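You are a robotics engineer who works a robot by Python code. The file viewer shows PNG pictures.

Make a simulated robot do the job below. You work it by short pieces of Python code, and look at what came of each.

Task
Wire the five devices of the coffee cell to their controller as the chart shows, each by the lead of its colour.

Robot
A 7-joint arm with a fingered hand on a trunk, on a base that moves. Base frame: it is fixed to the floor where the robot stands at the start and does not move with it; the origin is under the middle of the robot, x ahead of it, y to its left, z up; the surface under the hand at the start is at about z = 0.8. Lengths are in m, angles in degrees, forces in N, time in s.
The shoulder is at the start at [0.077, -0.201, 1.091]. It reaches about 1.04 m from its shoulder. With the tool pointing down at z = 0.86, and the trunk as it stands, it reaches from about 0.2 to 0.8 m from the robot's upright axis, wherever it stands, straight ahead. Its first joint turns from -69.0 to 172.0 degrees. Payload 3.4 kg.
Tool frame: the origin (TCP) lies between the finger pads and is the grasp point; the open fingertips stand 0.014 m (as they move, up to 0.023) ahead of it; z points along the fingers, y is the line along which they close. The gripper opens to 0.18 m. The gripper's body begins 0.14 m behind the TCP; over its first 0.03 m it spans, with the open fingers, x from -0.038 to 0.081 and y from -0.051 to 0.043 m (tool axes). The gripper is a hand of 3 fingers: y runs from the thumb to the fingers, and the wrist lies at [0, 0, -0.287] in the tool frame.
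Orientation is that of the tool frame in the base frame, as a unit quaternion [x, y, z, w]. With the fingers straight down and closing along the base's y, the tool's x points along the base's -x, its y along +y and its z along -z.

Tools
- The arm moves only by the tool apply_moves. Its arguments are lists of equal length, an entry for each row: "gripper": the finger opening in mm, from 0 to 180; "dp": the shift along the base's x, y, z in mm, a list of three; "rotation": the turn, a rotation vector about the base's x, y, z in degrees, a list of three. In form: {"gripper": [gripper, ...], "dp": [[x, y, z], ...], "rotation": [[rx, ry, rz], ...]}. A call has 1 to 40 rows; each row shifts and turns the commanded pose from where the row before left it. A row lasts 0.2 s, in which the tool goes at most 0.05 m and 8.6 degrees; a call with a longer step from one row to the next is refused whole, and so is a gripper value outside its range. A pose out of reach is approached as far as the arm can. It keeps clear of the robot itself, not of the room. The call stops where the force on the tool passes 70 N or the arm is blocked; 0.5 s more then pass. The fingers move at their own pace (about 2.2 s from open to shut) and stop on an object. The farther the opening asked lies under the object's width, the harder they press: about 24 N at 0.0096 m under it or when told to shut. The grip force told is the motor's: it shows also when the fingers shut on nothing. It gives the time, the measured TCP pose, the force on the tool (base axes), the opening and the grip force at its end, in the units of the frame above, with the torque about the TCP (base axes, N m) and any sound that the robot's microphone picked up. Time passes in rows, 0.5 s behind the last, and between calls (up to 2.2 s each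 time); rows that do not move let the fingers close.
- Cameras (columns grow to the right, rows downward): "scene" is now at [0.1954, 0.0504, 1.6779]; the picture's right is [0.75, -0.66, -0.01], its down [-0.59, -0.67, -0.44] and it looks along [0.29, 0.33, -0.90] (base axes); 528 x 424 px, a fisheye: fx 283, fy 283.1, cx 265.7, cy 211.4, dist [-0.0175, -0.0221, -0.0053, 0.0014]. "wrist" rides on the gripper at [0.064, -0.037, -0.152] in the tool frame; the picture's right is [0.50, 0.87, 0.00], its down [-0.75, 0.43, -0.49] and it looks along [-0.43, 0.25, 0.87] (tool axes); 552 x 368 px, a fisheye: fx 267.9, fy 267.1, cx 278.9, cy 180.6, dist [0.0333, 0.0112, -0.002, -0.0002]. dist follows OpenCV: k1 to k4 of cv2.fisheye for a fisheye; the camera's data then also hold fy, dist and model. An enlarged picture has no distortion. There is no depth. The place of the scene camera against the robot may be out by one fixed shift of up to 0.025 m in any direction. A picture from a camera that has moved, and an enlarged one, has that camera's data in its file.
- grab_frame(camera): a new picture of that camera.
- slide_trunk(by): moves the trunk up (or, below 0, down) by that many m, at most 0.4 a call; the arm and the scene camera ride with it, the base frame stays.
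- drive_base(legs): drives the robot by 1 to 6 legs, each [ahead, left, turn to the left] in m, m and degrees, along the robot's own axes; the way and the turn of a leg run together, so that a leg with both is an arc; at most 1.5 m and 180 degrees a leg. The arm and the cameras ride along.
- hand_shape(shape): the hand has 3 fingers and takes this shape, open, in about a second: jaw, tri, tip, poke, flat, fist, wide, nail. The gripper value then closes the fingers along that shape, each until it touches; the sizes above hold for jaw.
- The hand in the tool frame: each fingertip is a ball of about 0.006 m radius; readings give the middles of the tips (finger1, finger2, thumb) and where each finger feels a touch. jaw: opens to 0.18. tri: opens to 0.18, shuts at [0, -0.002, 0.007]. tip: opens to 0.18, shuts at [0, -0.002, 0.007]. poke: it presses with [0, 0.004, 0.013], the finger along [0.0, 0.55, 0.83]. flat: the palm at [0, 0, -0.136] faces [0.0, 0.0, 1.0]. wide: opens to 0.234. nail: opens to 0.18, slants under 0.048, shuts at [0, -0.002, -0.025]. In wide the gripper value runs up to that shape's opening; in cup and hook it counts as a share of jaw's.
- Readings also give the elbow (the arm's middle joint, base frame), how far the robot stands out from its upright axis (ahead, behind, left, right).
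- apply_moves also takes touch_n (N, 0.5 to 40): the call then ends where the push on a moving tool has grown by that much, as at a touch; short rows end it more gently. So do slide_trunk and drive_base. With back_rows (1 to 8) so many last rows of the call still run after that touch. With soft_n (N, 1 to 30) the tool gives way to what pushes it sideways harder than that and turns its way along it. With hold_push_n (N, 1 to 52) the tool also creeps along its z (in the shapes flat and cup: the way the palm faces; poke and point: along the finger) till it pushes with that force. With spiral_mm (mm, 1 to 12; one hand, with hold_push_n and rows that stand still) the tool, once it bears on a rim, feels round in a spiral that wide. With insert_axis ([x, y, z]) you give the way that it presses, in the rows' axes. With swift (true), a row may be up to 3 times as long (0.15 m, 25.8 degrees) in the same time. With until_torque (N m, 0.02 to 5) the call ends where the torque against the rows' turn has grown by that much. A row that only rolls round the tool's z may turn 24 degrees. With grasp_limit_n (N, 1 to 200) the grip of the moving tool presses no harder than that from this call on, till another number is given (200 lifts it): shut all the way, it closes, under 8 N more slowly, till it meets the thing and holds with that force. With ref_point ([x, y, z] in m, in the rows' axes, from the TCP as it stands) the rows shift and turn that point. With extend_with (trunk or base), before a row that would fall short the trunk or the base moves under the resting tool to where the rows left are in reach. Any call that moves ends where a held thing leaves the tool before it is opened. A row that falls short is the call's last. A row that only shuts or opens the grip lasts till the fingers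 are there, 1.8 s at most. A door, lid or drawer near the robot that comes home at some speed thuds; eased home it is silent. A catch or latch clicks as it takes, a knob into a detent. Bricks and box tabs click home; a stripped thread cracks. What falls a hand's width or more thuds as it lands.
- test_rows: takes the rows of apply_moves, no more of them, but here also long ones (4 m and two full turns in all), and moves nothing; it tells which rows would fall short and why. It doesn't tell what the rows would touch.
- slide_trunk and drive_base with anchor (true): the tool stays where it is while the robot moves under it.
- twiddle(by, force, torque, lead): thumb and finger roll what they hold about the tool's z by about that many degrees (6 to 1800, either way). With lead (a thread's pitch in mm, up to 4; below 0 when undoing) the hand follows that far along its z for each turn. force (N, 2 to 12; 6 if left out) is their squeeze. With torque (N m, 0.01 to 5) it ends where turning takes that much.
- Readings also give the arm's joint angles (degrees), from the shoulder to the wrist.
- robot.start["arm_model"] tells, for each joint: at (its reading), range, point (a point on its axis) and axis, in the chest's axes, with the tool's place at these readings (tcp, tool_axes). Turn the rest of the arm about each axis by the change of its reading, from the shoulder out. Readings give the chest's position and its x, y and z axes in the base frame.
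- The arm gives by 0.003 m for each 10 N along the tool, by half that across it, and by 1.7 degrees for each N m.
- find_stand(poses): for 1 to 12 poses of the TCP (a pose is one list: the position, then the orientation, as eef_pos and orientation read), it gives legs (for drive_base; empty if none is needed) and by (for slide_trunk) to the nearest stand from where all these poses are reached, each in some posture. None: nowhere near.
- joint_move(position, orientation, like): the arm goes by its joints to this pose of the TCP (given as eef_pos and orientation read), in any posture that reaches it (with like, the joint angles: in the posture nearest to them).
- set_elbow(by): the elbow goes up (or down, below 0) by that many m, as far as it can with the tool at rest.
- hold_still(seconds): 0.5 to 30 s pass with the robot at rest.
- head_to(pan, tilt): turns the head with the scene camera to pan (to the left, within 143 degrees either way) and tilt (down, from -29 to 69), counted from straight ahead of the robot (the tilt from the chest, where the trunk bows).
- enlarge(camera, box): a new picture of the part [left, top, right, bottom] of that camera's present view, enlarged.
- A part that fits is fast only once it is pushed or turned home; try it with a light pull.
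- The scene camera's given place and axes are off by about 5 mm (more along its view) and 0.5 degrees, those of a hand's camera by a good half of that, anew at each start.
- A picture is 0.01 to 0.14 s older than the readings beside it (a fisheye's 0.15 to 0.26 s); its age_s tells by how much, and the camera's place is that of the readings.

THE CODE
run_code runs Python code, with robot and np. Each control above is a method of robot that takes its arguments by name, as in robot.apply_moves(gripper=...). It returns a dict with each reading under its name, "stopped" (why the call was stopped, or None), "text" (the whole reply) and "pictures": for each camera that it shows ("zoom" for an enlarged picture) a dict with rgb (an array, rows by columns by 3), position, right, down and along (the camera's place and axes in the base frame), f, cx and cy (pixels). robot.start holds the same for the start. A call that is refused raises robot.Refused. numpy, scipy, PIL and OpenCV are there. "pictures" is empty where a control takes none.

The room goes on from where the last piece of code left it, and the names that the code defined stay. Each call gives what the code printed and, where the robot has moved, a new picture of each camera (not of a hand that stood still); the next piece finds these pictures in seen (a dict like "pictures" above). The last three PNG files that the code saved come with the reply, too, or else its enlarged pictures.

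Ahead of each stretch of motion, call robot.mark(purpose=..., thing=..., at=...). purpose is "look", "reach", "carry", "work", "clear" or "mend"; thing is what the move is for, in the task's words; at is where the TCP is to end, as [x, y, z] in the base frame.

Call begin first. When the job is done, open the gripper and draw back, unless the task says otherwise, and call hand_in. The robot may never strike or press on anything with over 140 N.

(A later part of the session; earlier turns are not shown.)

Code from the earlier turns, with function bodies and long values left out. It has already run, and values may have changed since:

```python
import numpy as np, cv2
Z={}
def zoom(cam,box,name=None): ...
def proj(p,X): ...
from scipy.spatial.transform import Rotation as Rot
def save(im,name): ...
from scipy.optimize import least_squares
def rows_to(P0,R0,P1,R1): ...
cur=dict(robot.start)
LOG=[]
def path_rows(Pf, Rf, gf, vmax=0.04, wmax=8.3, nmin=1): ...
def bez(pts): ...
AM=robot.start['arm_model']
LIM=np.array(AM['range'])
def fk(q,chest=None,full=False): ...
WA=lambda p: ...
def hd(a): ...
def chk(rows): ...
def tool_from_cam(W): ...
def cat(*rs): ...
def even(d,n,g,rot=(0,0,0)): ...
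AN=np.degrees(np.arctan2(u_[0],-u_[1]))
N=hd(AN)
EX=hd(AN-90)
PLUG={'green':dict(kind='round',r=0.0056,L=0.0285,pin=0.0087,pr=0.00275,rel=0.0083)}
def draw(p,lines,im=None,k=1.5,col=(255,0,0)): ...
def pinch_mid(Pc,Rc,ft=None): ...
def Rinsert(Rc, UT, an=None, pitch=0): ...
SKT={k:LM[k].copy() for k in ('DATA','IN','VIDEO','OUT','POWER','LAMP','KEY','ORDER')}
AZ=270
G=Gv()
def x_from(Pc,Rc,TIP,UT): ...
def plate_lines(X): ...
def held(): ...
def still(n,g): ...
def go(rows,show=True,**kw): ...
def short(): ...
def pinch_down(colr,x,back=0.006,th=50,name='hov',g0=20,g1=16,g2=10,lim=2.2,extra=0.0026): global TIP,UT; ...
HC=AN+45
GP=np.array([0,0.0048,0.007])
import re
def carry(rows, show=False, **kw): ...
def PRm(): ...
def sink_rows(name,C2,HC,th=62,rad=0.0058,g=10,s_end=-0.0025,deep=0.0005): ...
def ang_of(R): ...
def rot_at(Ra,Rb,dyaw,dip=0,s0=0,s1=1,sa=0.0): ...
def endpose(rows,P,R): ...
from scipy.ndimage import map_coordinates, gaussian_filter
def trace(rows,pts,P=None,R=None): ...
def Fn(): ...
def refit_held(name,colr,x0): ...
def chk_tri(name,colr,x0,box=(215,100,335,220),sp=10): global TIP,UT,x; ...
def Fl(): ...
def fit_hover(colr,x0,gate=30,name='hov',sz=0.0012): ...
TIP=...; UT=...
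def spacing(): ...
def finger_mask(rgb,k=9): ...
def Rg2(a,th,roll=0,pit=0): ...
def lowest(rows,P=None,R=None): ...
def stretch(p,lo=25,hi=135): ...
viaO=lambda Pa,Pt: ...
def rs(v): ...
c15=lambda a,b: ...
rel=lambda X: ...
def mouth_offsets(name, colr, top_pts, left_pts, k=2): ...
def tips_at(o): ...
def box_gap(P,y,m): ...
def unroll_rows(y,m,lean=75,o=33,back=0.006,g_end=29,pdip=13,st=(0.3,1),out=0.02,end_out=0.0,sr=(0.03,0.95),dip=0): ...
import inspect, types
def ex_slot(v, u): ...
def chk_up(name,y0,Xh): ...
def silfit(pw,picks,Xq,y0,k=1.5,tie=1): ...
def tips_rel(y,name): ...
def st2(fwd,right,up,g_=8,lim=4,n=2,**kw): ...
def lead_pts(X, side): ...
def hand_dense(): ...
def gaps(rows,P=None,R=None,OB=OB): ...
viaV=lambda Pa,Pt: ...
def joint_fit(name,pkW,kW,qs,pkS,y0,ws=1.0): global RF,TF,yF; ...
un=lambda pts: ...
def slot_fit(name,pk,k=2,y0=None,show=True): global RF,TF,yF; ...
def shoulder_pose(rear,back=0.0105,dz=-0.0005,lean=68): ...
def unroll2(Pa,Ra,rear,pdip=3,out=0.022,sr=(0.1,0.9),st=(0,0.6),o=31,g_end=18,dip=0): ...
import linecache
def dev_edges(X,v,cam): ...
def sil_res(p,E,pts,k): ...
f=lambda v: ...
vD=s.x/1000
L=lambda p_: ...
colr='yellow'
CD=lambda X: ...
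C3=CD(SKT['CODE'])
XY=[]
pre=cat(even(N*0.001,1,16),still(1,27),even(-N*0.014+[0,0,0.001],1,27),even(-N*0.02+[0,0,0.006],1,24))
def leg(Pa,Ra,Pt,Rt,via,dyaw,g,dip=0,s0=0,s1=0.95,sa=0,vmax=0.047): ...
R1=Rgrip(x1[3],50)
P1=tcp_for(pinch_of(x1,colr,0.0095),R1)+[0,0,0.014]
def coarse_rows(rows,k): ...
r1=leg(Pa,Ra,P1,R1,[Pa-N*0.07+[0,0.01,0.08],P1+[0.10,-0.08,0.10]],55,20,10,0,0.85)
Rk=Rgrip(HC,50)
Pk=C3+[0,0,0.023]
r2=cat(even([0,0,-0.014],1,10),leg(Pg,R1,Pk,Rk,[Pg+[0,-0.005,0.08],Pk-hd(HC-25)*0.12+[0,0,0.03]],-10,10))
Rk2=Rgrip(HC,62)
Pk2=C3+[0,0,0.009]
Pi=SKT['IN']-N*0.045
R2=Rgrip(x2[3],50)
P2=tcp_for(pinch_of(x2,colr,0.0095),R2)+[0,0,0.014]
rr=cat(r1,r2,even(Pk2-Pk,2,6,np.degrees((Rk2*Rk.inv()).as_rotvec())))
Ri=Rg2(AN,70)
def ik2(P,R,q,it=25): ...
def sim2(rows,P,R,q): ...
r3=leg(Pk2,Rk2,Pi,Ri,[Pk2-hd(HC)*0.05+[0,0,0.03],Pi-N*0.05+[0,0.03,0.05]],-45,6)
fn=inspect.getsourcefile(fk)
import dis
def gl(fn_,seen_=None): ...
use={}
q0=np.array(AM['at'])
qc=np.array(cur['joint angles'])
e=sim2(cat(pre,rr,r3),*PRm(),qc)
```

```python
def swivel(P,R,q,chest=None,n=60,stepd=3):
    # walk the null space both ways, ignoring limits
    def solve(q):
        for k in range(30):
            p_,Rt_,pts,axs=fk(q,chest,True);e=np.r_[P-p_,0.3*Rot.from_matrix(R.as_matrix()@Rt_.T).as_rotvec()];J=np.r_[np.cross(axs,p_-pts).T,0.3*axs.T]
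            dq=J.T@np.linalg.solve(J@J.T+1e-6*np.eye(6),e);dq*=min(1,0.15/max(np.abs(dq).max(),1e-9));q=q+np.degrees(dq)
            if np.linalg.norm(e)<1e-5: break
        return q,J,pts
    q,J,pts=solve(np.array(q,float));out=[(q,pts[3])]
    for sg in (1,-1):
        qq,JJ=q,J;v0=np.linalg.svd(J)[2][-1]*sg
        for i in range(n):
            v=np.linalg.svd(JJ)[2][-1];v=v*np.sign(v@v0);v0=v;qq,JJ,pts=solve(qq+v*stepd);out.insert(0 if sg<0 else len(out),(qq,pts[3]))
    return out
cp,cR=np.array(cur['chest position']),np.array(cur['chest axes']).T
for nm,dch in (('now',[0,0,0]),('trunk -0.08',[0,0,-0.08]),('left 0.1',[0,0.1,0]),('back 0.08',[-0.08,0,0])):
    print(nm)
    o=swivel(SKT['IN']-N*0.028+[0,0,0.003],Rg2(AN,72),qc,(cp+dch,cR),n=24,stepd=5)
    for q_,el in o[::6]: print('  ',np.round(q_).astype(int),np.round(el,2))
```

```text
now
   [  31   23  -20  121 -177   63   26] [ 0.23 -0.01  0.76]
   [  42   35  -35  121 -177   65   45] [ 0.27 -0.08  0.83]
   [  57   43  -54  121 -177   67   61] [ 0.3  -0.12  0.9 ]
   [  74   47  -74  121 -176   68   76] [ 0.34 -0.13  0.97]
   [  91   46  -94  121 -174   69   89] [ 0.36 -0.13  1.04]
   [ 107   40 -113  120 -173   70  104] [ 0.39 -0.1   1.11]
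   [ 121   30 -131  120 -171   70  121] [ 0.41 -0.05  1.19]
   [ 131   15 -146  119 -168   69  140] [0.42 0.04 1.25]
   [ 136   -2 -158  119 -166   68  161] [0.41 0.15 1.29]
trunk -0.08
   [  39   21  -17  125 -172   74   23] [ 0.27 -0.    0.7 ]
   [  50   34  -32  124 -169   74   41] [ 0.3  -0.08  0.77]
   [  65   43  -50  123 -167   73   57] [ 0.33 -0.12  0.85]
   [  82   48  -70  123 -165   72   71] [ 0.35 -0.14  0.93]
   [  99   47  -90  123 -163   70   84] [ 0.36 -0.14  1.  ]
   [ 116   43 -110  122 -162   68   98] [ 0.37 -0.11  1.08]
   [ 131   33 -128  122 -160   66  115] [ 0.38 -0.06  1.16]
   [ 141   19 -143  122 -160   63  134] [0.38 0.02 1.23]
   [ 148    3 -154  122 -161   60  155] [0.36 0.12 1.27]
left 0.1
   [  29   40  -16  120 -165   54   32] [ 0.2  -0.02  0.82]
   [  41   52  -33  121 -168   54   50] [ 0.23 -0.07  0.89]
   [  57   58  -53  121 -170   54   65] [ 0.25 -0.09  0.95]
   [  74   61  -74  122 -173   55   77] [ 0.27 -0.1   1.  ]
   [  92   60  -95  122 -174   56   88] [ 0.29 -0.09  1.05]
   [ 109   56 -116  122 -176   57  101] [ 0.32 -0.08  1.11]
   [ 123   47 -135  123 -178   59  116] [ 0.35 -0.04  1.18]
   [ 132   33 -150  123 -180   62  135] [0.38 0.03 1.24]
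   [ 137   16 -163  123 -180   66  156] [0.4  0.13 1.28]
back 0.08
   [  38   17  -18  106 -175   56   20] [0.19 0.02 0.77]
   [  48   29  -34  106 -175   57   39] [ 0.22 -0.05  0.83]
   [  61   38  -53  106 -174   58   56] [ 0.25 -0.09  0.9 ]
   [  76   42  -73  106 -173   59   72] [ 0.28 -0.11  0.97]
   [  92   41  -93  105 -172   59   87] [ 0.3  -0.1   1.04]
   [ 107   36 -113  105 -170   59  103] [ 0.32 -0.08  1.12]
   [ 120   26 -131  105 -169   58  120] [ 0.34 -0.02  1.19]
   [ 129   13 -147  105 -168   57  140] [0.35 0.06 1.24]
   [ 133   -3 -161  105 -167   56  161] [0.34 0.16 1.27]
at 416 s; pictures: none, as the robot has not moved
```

```python
print(len(LOG),type(LOG[0]))
rowsL=[]
for r_ in LOG:
    try:
        b=r_['robot x, y, heading'];rowsL.append([r_['trunk travel left (down, up)'][0],r_['chest position'][0]-b[0],r_['chest position'][2],np.degrees(np.arcsin(-r_['chest axes'][0][2]))])
    except Exception as ex_e: pass
A_=np.array(rowsL);print(A_.shape);print(np.round(A_[np.argsort(A_[:,0])][::max(1,len(A_)//14)],3))
Pin=SKT['IN']-N*0.028+[0,0,0.003];Pa_,Ra_=PRm()
for ln in (70,74):
    print(robot.test_rows(**rows_to(Pa_,Ra_,Pin,Rg2(AN,ln)))['text'])
```

```text
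204 <class 'dict'>
(204, 4)
[[-0.209  0.058  1.101 10.486]
 [-0.206  0.057  1.1   10.644]
 [-0.204  0.059  1.099 10.684]
 [-0.203  0.061  1.097 11.099]
 [-0.203  0.061  1.095 11.151]
 [-0.203  0.06   1.095 11.034]
 [-0.202  0.061  1.096 11.099]
 [-0.202  0.061  1.096 10.999]
 [-0.202  0.06   1.097 10.988]
 [-0.202  0.061  1.097 11.081]
 [-0.202  0.06   1.096 10.999]
 [-0.201  0.061  1.095 11.116]
 [-0.201  0.06   1.098 10.906]
 [-0.201  0.06   1.096 11.14 ]
 [-0.2    0.06   1.094 11.239]]
would fall short: row 1 (row 1: joint 5 at its end (1 is at the shoulder); short by 0.046 m and 4.0 degrees; another posture of the arm reaches the last pose; with extend_with the robot looks for a place from which the rows are in reach)
fingertips at the last pose, as now bent (base frame): [[0.736, 0.221, 0.835], [0.734, 0.241, 0.835], [0.742, 0.233, 0.855]]
would fall short: row 1 (row 1: joint 5 at its end (1 is at the shoulder); short by 0.049 m and 8.0 degrees; another posture of the arm reaches the last pose; with extend_with the robot looks for a place from which the rows are in reach)
fingertips at the last pose, as now bent (base frame): [[0.737, 0.221, 0.835], [0.735, 0.241, 0.835], [0.742, 0.233, 0.856]]
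at 416 s; pictures: scene, wrist
```

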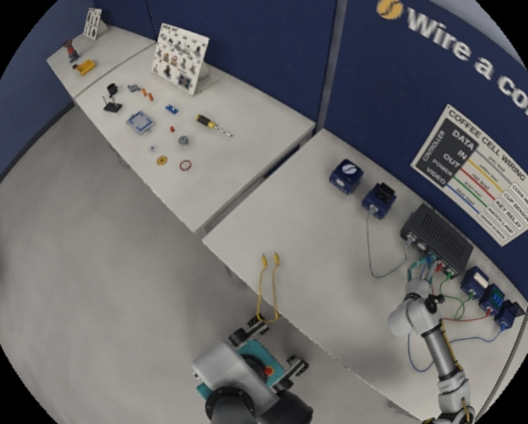

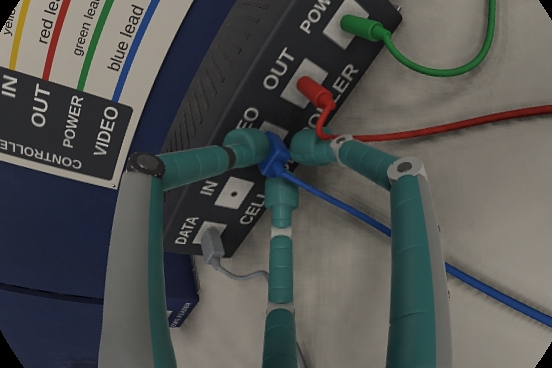

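```python
for dy in (-0.12,-0.16,-0.20):
    print('base dy',dy)
    for nm,P_,R_,qq in (('IN',SKT['IN']-N*0.028+[0,0,0.003],Rg2(AN,72),qc),('CUP',SKT['CUP']-N*0.028+[0,0,0.003],Rg2(AN,72),[95,10,-90,90,-150,70,60]),('hover2',P2,R2,[93,14,-89,120,-141,70,66]),('corner',Pk2,Rk2,[91,38,-88,91,-102,24,4])):
        o=swivel(P_,R_,qq,(cp+[0,dy,0],cR),n=8,stepd=6)
        print('  ',nm,[(np.round(q_).astype(int).tolist(),round(el[2],2)) for q_,el in o[::8]])
o=swivel(SKT['CUP']-N*0.028+[0,0,0.003],Rg2(AN,72),[95,10,-90,90,-150,70,60],(cp,cR),n=8,stepd=6);print('CUP from here',[(np.round(q_).astype(int).tolist(),round(el[2],2)) for q_,el in o[::8]])
```

```text
base dy -0.12
   IN [([64, 27, -63, 115, -184, 78, 65], np.float64(0.89)), ([90, 28, -92, 113, -174, 80, 90], np.float64(1.02)), ([114, 16, -120, 111, -164, 77, 116], np.float64(1.16))]
   CUP [([64, -29, -66, 64, -207, 79, 67], np.float64(0.91)), ([86, -29, -89, 58, -178, 81, 87], np.float64(1.01)), ([104, -36, -113, 52, -147, 74, 104], np.float64(1.09))]
   hover2 [([61, -8, -74, 119, -157, 88, 40], np.float64(0.86)), ([91, -9, -89, 116, -143, 75, 68], np.float64(1.03)), ([121, -17, -103, 115, -136, 57, 96], np.float64(1.21))]
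   corner [([69, 17, -55, 85, -127, 47, 2], np.float64(0.91)), ([92, 22, -86, 84, -118, 30, 22], np.float64(1.03)), ([112, 17, -113, 85, -123, 15, 51], np.float64(1.15))]
base dy -0.16
   IN [([64, 21, -64, 112, -186, 80, 64], np.float64(0.88)), ([90, 22, -92, 110, -174, 82, 90], np.float64(1.02)), ([113, 11, -119, 107, -161, 78, 116], np.float64(1.16))]
   CUP [([66, -37, -63, 51, -211, 74, 69], np.float64(0.94)), ([85, -38, -88, 43, -179, 75, 86], np.float64(1.01)), ([100, -44, -114, 36, -147, 69, 99], np.float64(1.07))]
   hover2 [([61, -14, -74, 112, -158, 87, 39], np.float64(0.86)), ([91, -14, -89, 109, -143, 74, 67], np.float64(1.03)), ([121, -21, -102, 108, -134, 55, 94], np.float64(1.2))]
   corner [([70, 11, -54, 82, -130, 48, 4], np.float64(0.91)), ([92, 17, -85, 81, -121, 31, 25], np.float64(1.03)), ([112, 12, -112, 81, -124, 17, 54], np.float64(1.15))]
base dy -0.2
   IN [([64, 15, -64, 108, -189, 81, 63], np.float64(0.87)), ([89, 16, -92, 105, -174, 84, 90], np.float64(1.01)), ([113, 5, -118, 102, -159, 79, 116], np.float64(1.15))]
   CUP [([64, -52, -41, 30, -235, 62, 71], np.float64(0.98)), ([80, -54, -62, 14, -207, 61, 82], np.float64(1.03)), ([81, -58, -32, 7, -237, 56, 82], np.float64(1.05))]
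   hover2 [([60, -19, -75, 105, -160, 85, 37], np.float64(0.87)), ([90, -19, -89, 102, -143, 72, 65], np.float64(1.03)), ([121, -26, -102, 100, -131, 53, 90], np.float64(1.2))]
   corner [([70, 6, -54, 78, -134, 48, 5], np.float64(0.91)), ([91, 11, -85, 77, -123, 32, 27], np.float64(1.03)), ([112, 6, -112, 77, -124, 17, 55], np.float64(1.15))]
CUP from here [([63, -9, -68, 91, -200, 87, 64], np.float64(0.87)), ([87, -9, -91, 86, -176, 90, 89], np.float64(1.0)), ([109, -18, -113, 82, -151, 82, 112], np.float64(1.13))]
at 416 s; pictures: none, as the robot has not moved
```

```python
def tst(rows):
    t=robot.test_rows(**rows)['text'];return 'ok' if t.startswith('every') else re.search(r'row [\d, ]+',t).group(0).strip()+' '+re.search(r'joint [\d, ]+',t).group(0)
for roll in (0,-10,-20,-30):
  o=[]
  for lean in (64,68,70,72,74):
    Ri=Rg2(AN,lean,roll);Pi=SKT['IN']-N*0.045+[0,0,0.003]
    r3=cat(even(Pk2-Pk,1,6,np.degrees((Rk2*Rk.inv()).as_rotvec())),leg(Pk2,Rk2,Pi,Ri,[Pk2-hd(HC)*0.05+[0,0,0.03],Pi-N*0.05+[0,0.03,0.05]],-45,6,dip=10,s1=1))
    al=[coarse_rows(r,k) for r,k in ((pre,4),(r1,3),(r2,2),(r3,1))]+[even(N*0.03,3,6)]
    o.append((lean,tst(cat(*al))))
  print(roll,len(cat(*al)['dp']),o)
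```

```text
0 27 [(64, 'ok'), (68, 'row 23 joint 5 '), (70, 'row 23 joint 5 '), (72, 'row 22, 23, 24, 25, 26, 27 joint 5 '), (74, 'row 22, 23, 24, 25, 26, 27 joint 5 ')]
-10 27 [(64, 'ok'), (68, 'ok'), (70, 'ok'), (72, 'row 22 joint 5 '), (74, 'row 22, 23, 24, 25 joint 5 ')]
-20 27 [(64, 'ok'), (68, 'ok'), (70, 'ok'), (72, 'ok'), (74, 'ok')]
-30 27 [(64, 'ok'), (68, 'ok'), (70, 'ok'), (72, 'ok'), (74, 'ok')]
at 416 s; pictures: scene, wrist
```

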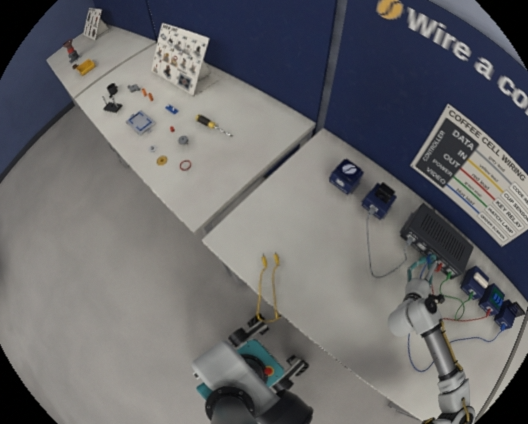

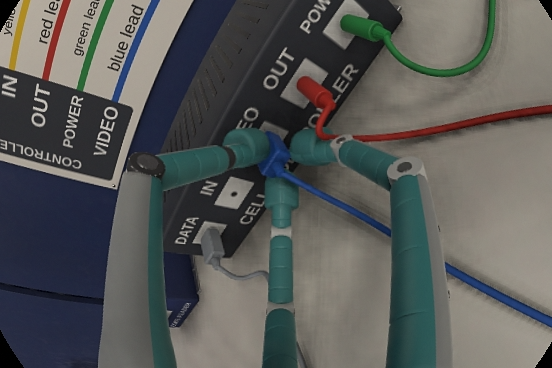

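```python
Pa,Ra=endpose(pre,*PRm())
robot.mark(purpose="clear",thing="blue plug in the VIDEO socket",at=list(Pa))
go(pre,False);short()
r1=cat(leg(Pa,Ra,P1,R1,[Pa-N*0.07+[0,0.01,0.08],P1+[0.10,-0.08,0.10]],55,20,10,0,0.85),still(1,20))
print(np.round(lowest(r1).min(1)*1000))
robot.mark(purpose="reach",thing="first plug of the yellow lead",at=list(P1-[0,0,0.014]))
if chk(r1): go(r1,False,grasp_limit_n=2.2);short();print(cur['joint angles'],P1)
Z['hov']=zoom('wrist',[240,105,350,215]);x=fit_hover(colr,XY[0])
```

```text
t 417.7 P [0.7029, 0.1767, 0.8505] F [-0.2, 0.0, -0.4] open 0.0219 grip 0.1 tips [[13.7, 7.9, 6.4], [-13.6, 8.1, 7.1], [0.3, -15.8, 7.0]] [] 
[36. 45. 60. 76. 85. 90. 91. 89. 84. 76. 64. 48. 33. 21. 14. 14.]
16 rows: every row is in reach
 t 421.2 P [0.3696, 0.5545, 0.8303] F [-0.2, -0.2, -0.2] open 0.0199 grip 0.1 tips [[14.1, 9.1, 6.2], [-13.6, 8.1, 7.1], [0.3, -15.8, 7.0]] [] 
[95.0, 13.1, -91.2, 135.2, -142.1, 70.5, 69.1] [0.3726 0.5551 0.8299]
hover fit [ 0.3856  0.5791  0.8074 61.1401  0.0005] score 248 of 693
at 421 s; pictures: scene, wrist, b.png
```

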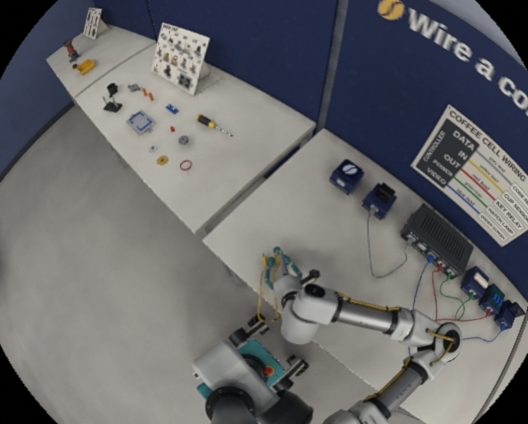

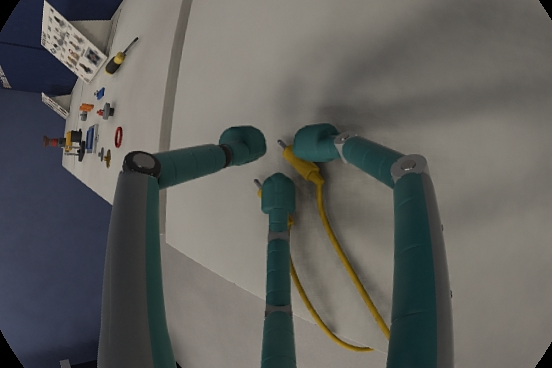

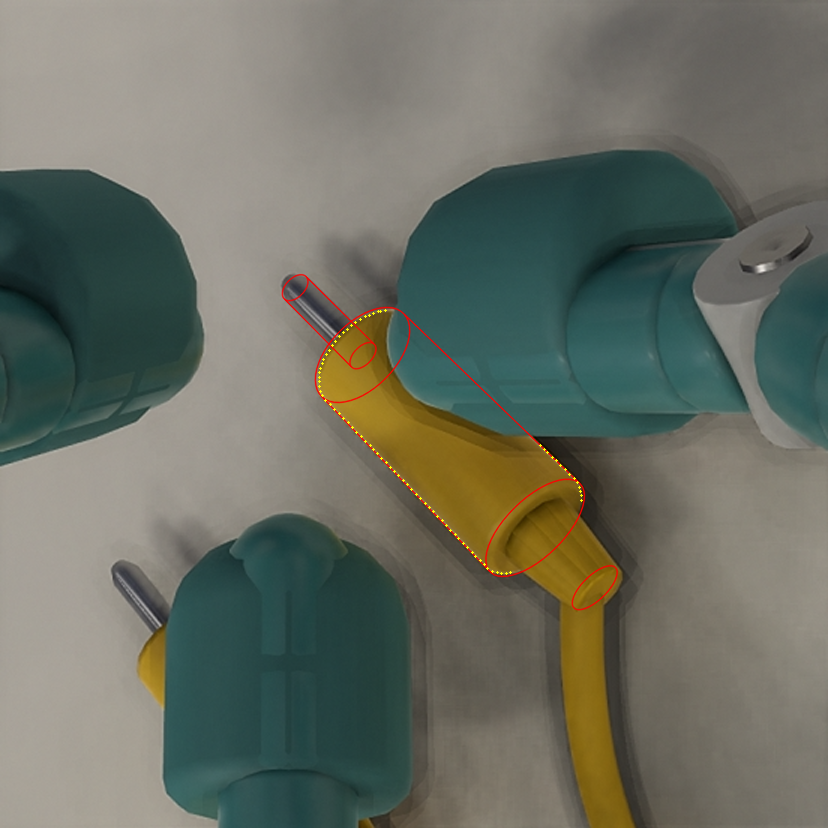

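```python
xh=x.copy()
x=pinch_down(colr,x,back=0.009);m=PLUG[colr]
rl0=np.degrees(np.arctan2(UT[2],-UT[1]));fr=m['pin']+m['L']-(TIP-np.array([0,0.005,0.0065]))@UT;print('pinch from rear',round(fr*1000,1),'lean',rl0,held(),np.round(Fl(),1))
```

```text
t 423.0 P [0.373, 0.5506, 0.8181] F [0.2, 0.8, 1.8] open 0.0195 grip 0.1 tips [[14.1, 8.0, 6.9], [-13.6, 8.1, 7.1], [0.3, -15.8, 7.0]] ['touch: [[0.0118, 0.0116, 0.0148], [-0.0122, 0.0112, 0.0151], -]'] stopped in row 7: the force on the tool changed by as much as was asked; the commanded pose now lies on the row's line, as far along as the tool got
 t 428.9 P [0.3714, 0.5517, 0.8135] F [-0.3, -0.1, 1.4] open 0.0146 grip 2.2 tips [[11.7, 3.9, 6.8], [-11.1, 3.8, 7.2], [0.2, -12.2, 6.0]] ['mean force: [0.3, -0.63, 0.82]', 'touch: [[0.006, 0.0054, 0.0082], [-0.0063, 0.0052, 0.0079], -]'] 
fit [ 0.3885  0.5791  0.8064 61.6418  0.1654] sd [0.0002 0.0005 0.0007 0.4386 0.4853] n [180] extra [-2.   0.3 -0.2  0.6]
 TIP [  1.2167 -15.8607  30.3205] rel lean 49.7 pinch behind tip 30.5 above axis 0.1 lat -1.6
pinch from rear 7.8 lean 49.659883559054755 True [0.2 0.7 0.8]
at 429 s; pictures: scene, wrist, a.png
```

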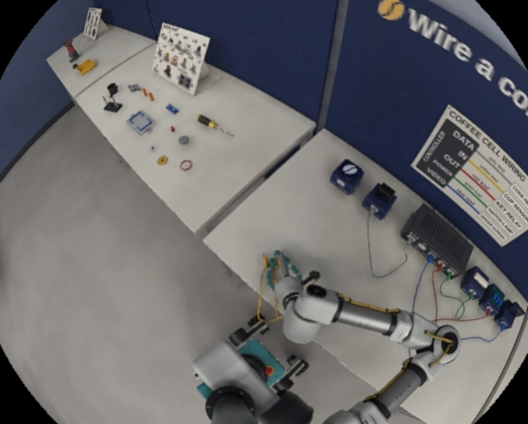

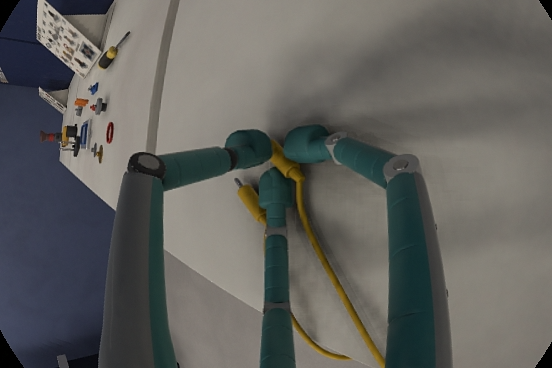

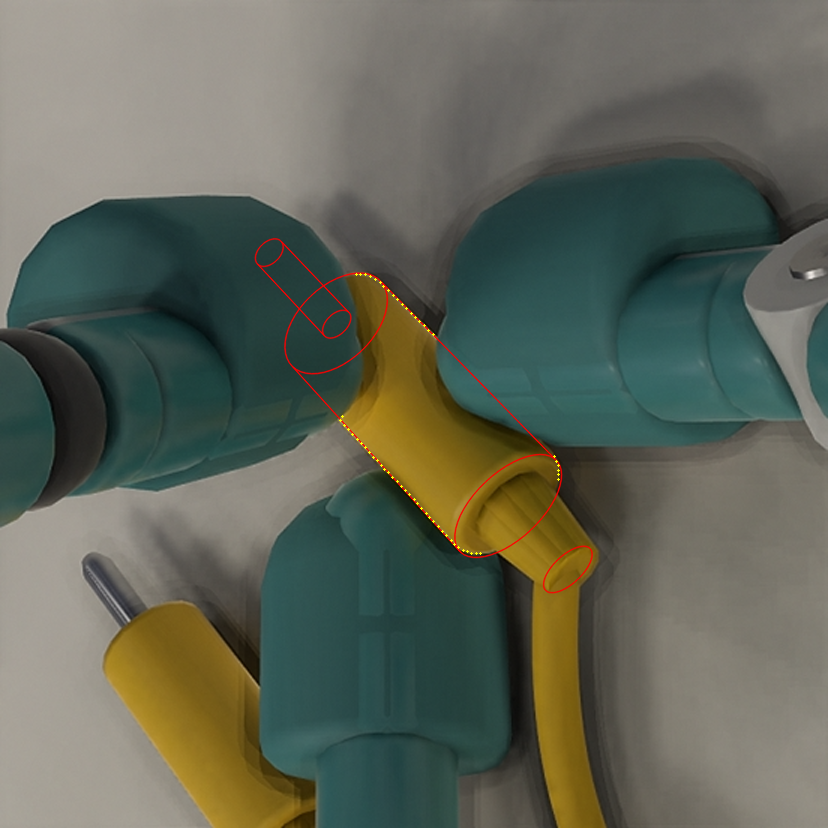

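```python
def to_corner3(dyaw,via,g_=10,hgt=0.010,vmax=0.035,dry=False):
    global TIP,UT,x
    Pa,Ra=PRm();R1,_=Rinsert(Ra,UT,HC);ax=TIP+UT*((GP-TIP)@UT)
    Pt=C3-hd(HC)*0.002+[0,0,m['r']+hgt]-R1.apply(ax)
    for k in range(3):
        Pa,Ra=PRm();a0=ang_of(Ra)[0];dy=dyaw if k==0 else (HC-a0+180)%360-180
        vv=via(Pa,Pt) if k==0 else [Pa*0.7+Pt*0.3+[0,0,0.03],Pt-hd(HC-25)*0.05+[0,0,0.015]]
        rows=cat(path_rows(bez([Pa,*vv,Pt]),rot_at(Ra,R1,dy,0,0.02,0.85),lambda s:g_,vmax),still(1,g_))
        if k==0:
            if not chk(rows): return 'reach'
            if dry: print(np.round(trace(rows,TIP[None])[:,0],3));return
            robot.mark(purpose="carry",thing=f"{colr} plug, by way of the code reader's corner for a firm grip",at=list(Pt))
        s=carry(rows);short()
        if s!='false': break
    print(cur['joint angles'])
    Z['cor']=zoom('wrist',[195,75,335,215]);Pc,Rc=tool_from_cam(Z['cor'])
    x,ims,TIP,UT=refit_held('cor',colr,x_from(Pc,Rc,TIP,UT));save(ims[0],'a.png')
    Z['corw']=zoom('wrist',[140,50,400,310]);p_=WA(Z['corw']);X=SKT['CODE']
    save(draw(stretch(p_,5,180),[np.array([e[0],e[1]]) for e in dev_edges(X,vD,p_['position'])]+plate_lines(X),k=2),'b.png');return s
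viaC=lambda Pa,Pt:[Pa+[0.005,-0.005,0.08],Pt-hd(HC-30)*0.13+[0,0,0.025]]
print(to_corner3(-11,viaC))
```

```text
17 rows: every row is in reach
 t 432.7 P [0.7395, 0.4089, 0.8854] F [-0.3, 0.9, -0.5] open 0.0143 grip 2.1 tips [[9.7, 4.9, 7.1], [-11.1, 3.8, 7.2], [0.2, -12.2, 6.0]] ['touch: [[0.0056, 0.0049, 0.0071], [-0.0068, 0.0052, 0.0062], -]'] 
[101.5, 34.0, -92.5, 87.7, -93.0, 38.2, 4.5]
fit [ 0.763   0.433   0.8805 48.3242  6.7927] sd [0.0003 0.0006 0.0013 1.0532 2.3528] n [136] extra [-1.6  0.7  1.6 -0.3]
 TIP [  2.5017 -17.759   28.6198] rel lean 42.8 pinch behind tip 30.9 above axis 0.7 lat -1.2
ok
at 433 s; pictures: scene, wrist, a.png, b.png
```

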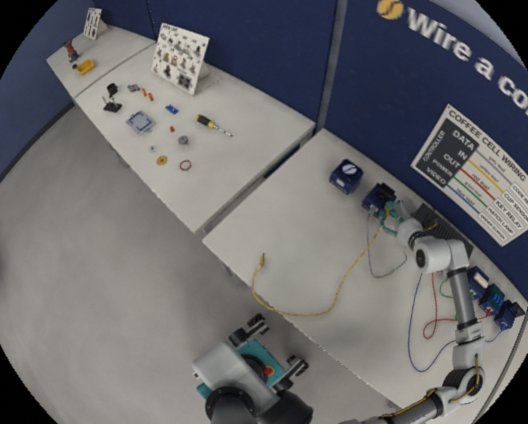

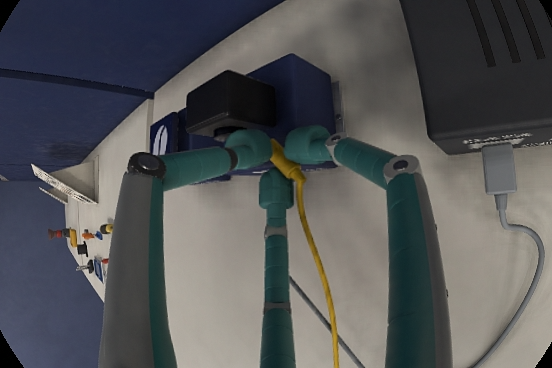

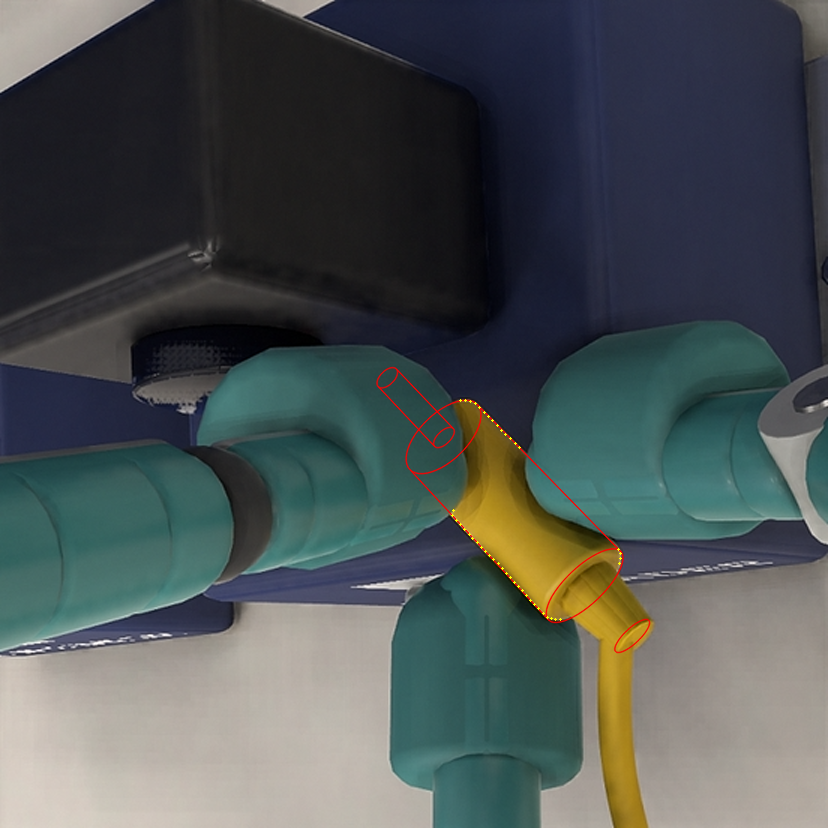

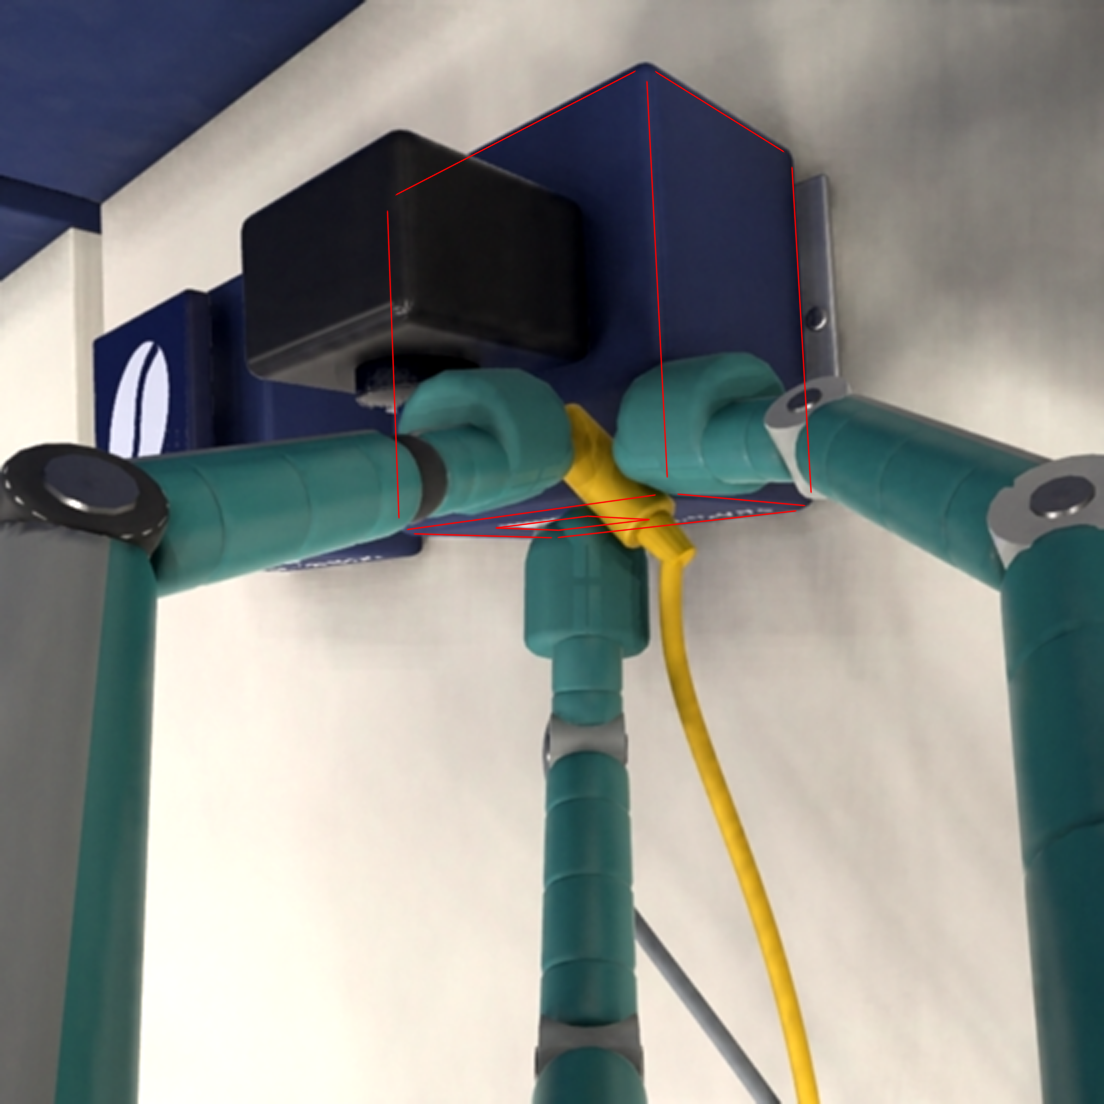

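```python
def code_corner(name,X0=None,sz=0.0012,show=True):
    p_=WA(Z[name]);X0=SKT['CODE'] if X0 is None else X0;X=X0.copy();cam=np.array(p_['position'])
    rgb=p_['rgb'].astype(np.float32);f_=cv2.GaussianBlur(rgb.mean(2),(0,0),0.7);fm=finger_mask(p_['rgb'],11)
    for R_ in (9,4,2.5):
        obs=[]
        for A,B,sil,key in dev_edges(X,vD,cam):
            if not sil: continue
            a,b=proj(p_,np.array([A,B]));ln=np.linalg.norm(b-a);n=np.array([-(b-a)[1],(b-a)[0]])/ln
            if n@(a-proj(p_,X+N*0.044-[0,0,0.01]))<0: n=-n
            for t in np.linspace(0.04,0.96,22):
                c_=a+t*(b-a);ts=np.arange(-R_-2,R_+2.01,0.25);uv=c_+ts[:,None]*n
                if uv.min()<1 or uv.max()>550 or fm[np.round(uv[:,1]).astype(int),np.round(uv[:,0]).astype(int)].any(): continue
                v=map_coordinates(f_,[uv[:,1],uv[:,0]],order=1);col=rgb[int(round(uv[0,1])),int(round(uv[0,0]))]
                if v[-1]<v[0]+35 or v[0]>70 or col[2]<col[0]+4: continue
                k=np.argmax(v>(v[0]+v[-1])/2);obs.append((key,c_+ts[k]*n,n))
        def res(d):
            E={e[3]:proj(p_,np.array([e[0],e[1]])) for e in dev_edges(X0+d/1000,vD,cam)};o=[]
            for key,pt,n in obs:
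                a,b=E[key];nn=np.array([-(b-a)[1],(b-a)[0]])/np.linalg.norm(b-a);o.append((pt-a)@nn*np.sign(nn@n)-0.3)
            return np.r_[np.array(o)/0.7/np.sqrt(max(1,len(o)/14)),d[2]/1000/sz,d[:2]/5]
        s=least_squares(res,(X-X0)*1000,loss='soft_l1');X=X0+s.x/1000
    from collections import Counter
    if show: print('reader shift fwd,right,up',np.round([s.x@N,s.x@EX,s.x[2]],2),dict(Counter(o[0] for o in obs)),'rms px',np.round(np.std(s.fun[:-3])*0.7*np.sqrt(max(1,len(obs)/14)),2),'sd',np.round(np.sqrt(np.diag(np.linalg.inv(s.jac.T@s.jac))),2))
    im=draw(stretch(p_,5,180),[np.array([e[0],e[1]]) for e in dev_edges(X,vD,cam)]+plate_lines(X),k=2)
    for o in obs: cv2.circle(im,(int((o[1][0]+.5)*2),int((o[1][1]+.5)*2)),2,(255,255,0),-1)
    save(im,'b.png');return CD(X)
CN=code_corner('corw');print(CN,C3)
Pc,Rc=tool_from_cam(Z['corw']);M=Pc+Rc.apply([0,0.004,0.0065]);print(np.round([(M-CN)@hd(HC)*1000,(M-CN)@hd(HC+90)*1000,(M-CN)[2]*1000],1))
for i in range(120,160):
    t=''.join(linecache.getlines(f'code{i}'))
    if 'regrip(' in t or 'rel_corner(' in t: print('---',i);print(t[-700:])
```

```text
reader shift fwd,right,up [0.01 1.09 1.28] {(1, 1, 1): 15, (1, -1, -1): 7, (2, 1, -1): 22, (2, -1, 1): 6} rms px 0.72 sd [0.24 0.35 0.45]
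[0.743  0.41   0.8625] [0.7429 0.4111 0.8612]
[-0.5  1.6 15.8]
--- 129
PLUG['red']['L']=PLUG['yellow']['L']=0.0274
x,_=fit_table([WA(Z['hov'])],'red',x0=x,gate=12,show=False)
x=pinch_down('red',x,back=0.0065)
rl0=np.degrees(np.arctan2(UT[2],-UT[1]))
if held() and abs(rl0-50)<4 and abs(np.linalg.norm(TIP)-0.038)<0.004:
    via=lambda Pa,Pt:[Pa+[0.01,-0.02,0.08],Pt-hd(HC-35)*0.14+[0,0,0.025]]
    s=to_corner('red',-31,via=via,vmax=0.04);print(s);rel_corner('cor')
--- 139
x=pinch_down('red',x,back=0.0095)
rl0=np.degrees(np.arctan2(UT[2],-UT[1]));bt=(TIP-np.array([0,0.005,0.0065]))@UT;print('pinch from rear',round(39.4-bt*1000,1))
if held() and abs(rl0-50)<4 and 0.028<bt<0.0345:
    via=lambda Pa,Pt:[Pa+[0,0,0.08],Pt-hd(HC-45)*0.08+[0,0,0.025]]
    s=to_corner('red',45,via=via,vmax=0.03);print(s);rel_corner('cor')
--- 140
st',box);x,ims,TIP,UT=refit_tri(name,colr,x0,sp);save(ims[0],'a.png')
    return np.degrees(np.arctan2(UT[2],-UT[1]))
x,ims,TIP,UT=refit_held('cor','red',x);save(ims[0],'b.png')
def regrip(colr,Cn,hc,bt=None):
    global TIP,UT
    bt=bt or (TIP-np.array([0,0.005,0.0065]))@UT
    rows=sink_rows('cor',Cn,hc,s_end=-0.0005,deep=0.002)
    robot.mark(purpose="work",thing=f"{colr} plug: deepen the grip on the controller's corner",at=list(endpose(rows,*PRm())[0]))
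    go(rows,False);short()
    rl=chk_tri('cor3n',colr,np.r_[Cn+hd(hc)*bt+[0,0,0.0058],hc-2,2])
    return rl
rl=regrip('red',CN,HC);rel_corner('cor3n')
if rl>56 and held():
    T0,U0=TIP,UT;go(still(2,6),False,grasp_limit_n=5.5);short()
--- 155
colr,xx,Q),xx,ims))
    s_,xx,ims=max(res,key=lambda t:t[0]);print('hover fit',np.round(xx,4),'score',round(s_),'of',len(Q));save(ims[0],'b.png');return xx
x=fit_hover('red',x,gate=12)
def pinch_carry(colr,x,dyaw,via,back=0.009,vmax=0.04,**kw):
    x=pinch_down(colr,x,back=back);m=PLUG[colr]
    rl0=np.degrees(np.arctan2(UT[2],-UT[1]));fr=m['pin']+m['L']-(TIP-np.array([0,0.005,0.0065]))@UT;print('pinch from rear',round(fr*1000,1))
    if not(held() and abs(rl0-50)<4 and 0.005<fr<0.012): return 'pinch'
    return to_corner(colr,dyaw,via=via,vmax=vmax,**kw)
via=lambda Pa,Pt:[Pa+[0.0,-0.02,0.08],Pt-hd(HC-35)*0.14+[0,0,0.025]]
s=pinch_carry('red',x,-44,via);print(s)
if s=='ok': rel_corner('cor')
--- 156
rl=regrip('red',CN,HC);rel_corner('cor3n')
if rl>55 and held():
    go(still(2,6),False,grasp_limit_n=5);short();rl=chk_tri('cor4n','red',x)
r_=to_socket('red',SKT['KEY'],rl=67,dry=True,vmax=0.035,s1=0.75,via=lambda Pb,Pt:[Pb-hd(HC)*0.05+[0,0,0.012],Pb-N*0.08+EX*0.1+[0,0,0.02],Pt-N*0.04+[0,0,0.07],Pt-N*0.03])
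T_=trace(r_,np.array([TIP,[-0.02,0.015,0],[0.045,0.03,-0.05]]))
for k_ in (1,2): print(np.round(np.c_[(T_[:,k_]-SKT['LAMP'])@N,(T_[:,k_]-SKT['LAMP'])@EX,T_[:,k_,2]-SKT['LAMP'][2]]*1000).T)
at 433 s; pictures: b.png
```

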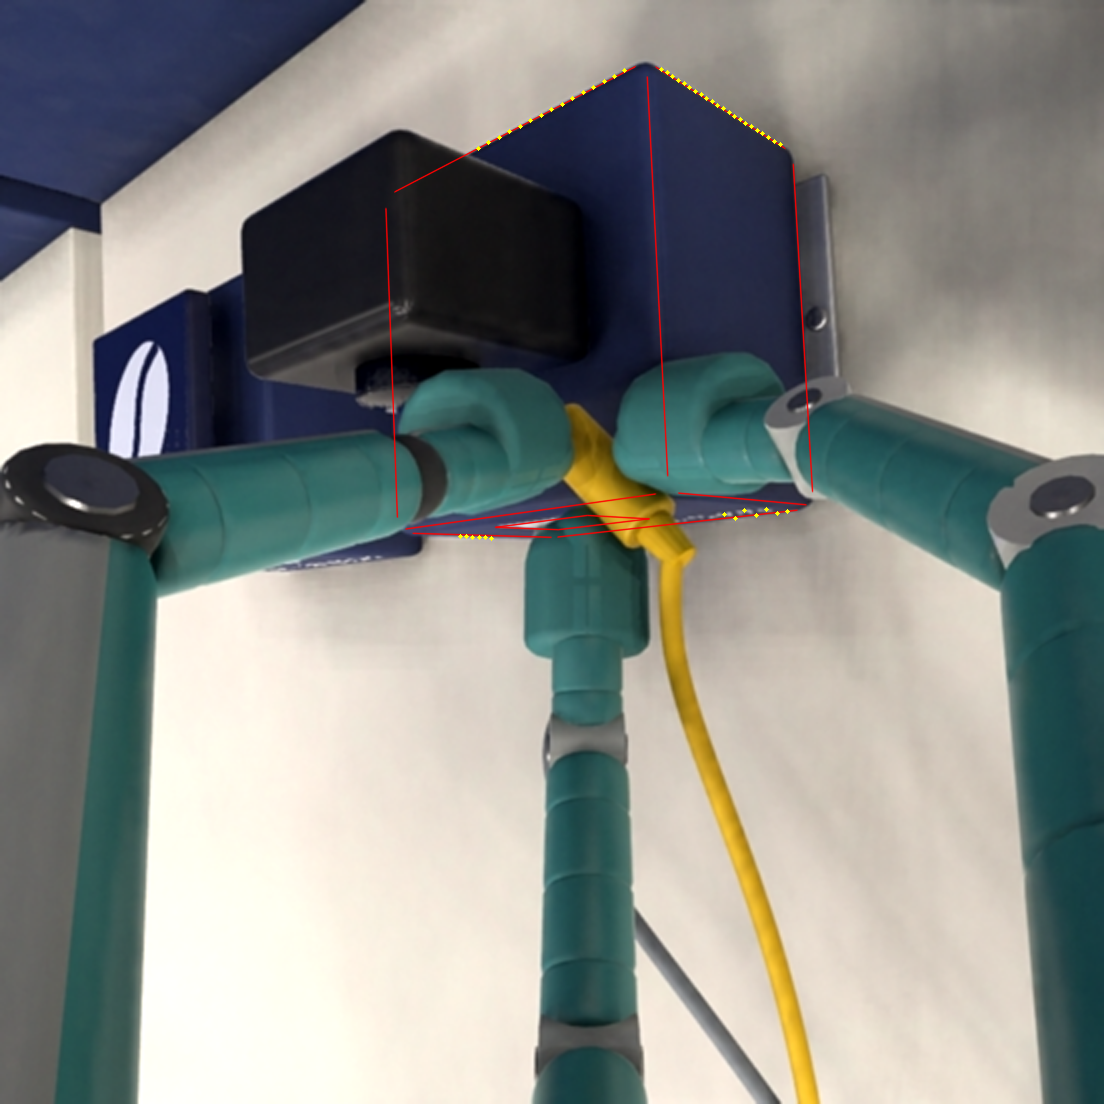

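```python
def regrip3(Cn):
    global TIP,UT
    bt=(TIP-np.array([0,0.005,0.0065]))@UT
    rows=sink_rows('cor',Cn,HC,s_end=-0.0005,deep=0.002)
    robot.mark(purpose="work",thing=f"{colr} plug: deepen the grip on the code reader's corner",at=list(endpose(rows,*PRm())[0]))
    go(rows,False);short()
    Z['corw2']=zoom('wrist',[140,50,400,310]);C_=code_corner('corw2')
    Pc,Rc=tool_from_cam(Z['corw2']);M=Pc+Rc.apply([0,0.004,0.0065]);print('fingers vs corner: along, left, up',np.round([(M-C_)@hd(HC)*1000,(M-C_)@hd(HC+90)*1000,(M-C_)[2]*1000],1),'spacing',round(spacing(),1))
    return chk_tri('cor3n',colr,np.r_[C_+hd(HC)*bt+[0,0,0.0058],HC-2,2])
rl=regrip3(CN);print(rl,np.round(Fl(),1))
```

```text
step1 [ 1.73    1.3209 -7.842 ] step2 [-1.7162 -2.8247 -8.1681]
 t 435.2 P [0.7406, 0.4084, 0.8688] F [-0.3, -0.4, 1.7] open 0.0133 grip 2.2 tips [[9.4, 3.9, 7.4], [-11.1, 3.8, 7.2], [0.0, -12.1, 7.4]] ['touch: [[0.0049, 0.0027, 0.0058], [-0.0058, 0.002, 0.0061], [0.0, -0.0083, 0.0093]]'] 
reader shift fwd,right,up [-1.45  1.33 -0.16] {(0, -1, -1): 2, (1, 1, 1): 15, (1, -1, -1): 3, (2, 1, -1): 22, (2, -1, 1): 6} rms px 0.67 sd [0.25 0.37 0.32]
fingers vs corner: along, left, up [1.  0.1 1.4] spacing 16.0
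fit [ 0.7645  0.4335  0.8677 47.9216  1.5763] sd [0.0004 0.0008 0.0007 0.7932 1.3014] n [165] extra [-1.2 -0.   0.9 -0.9]
 TIP [  2.5976 -15.6038  32.424 ] rel lean 60.5 fingers behind tip 31.5 above axis -4.6
60.49350375176013 [-0.3  0.4  1.7]
at 435 s; pictures: scene, wrist, b.png, a.png
```

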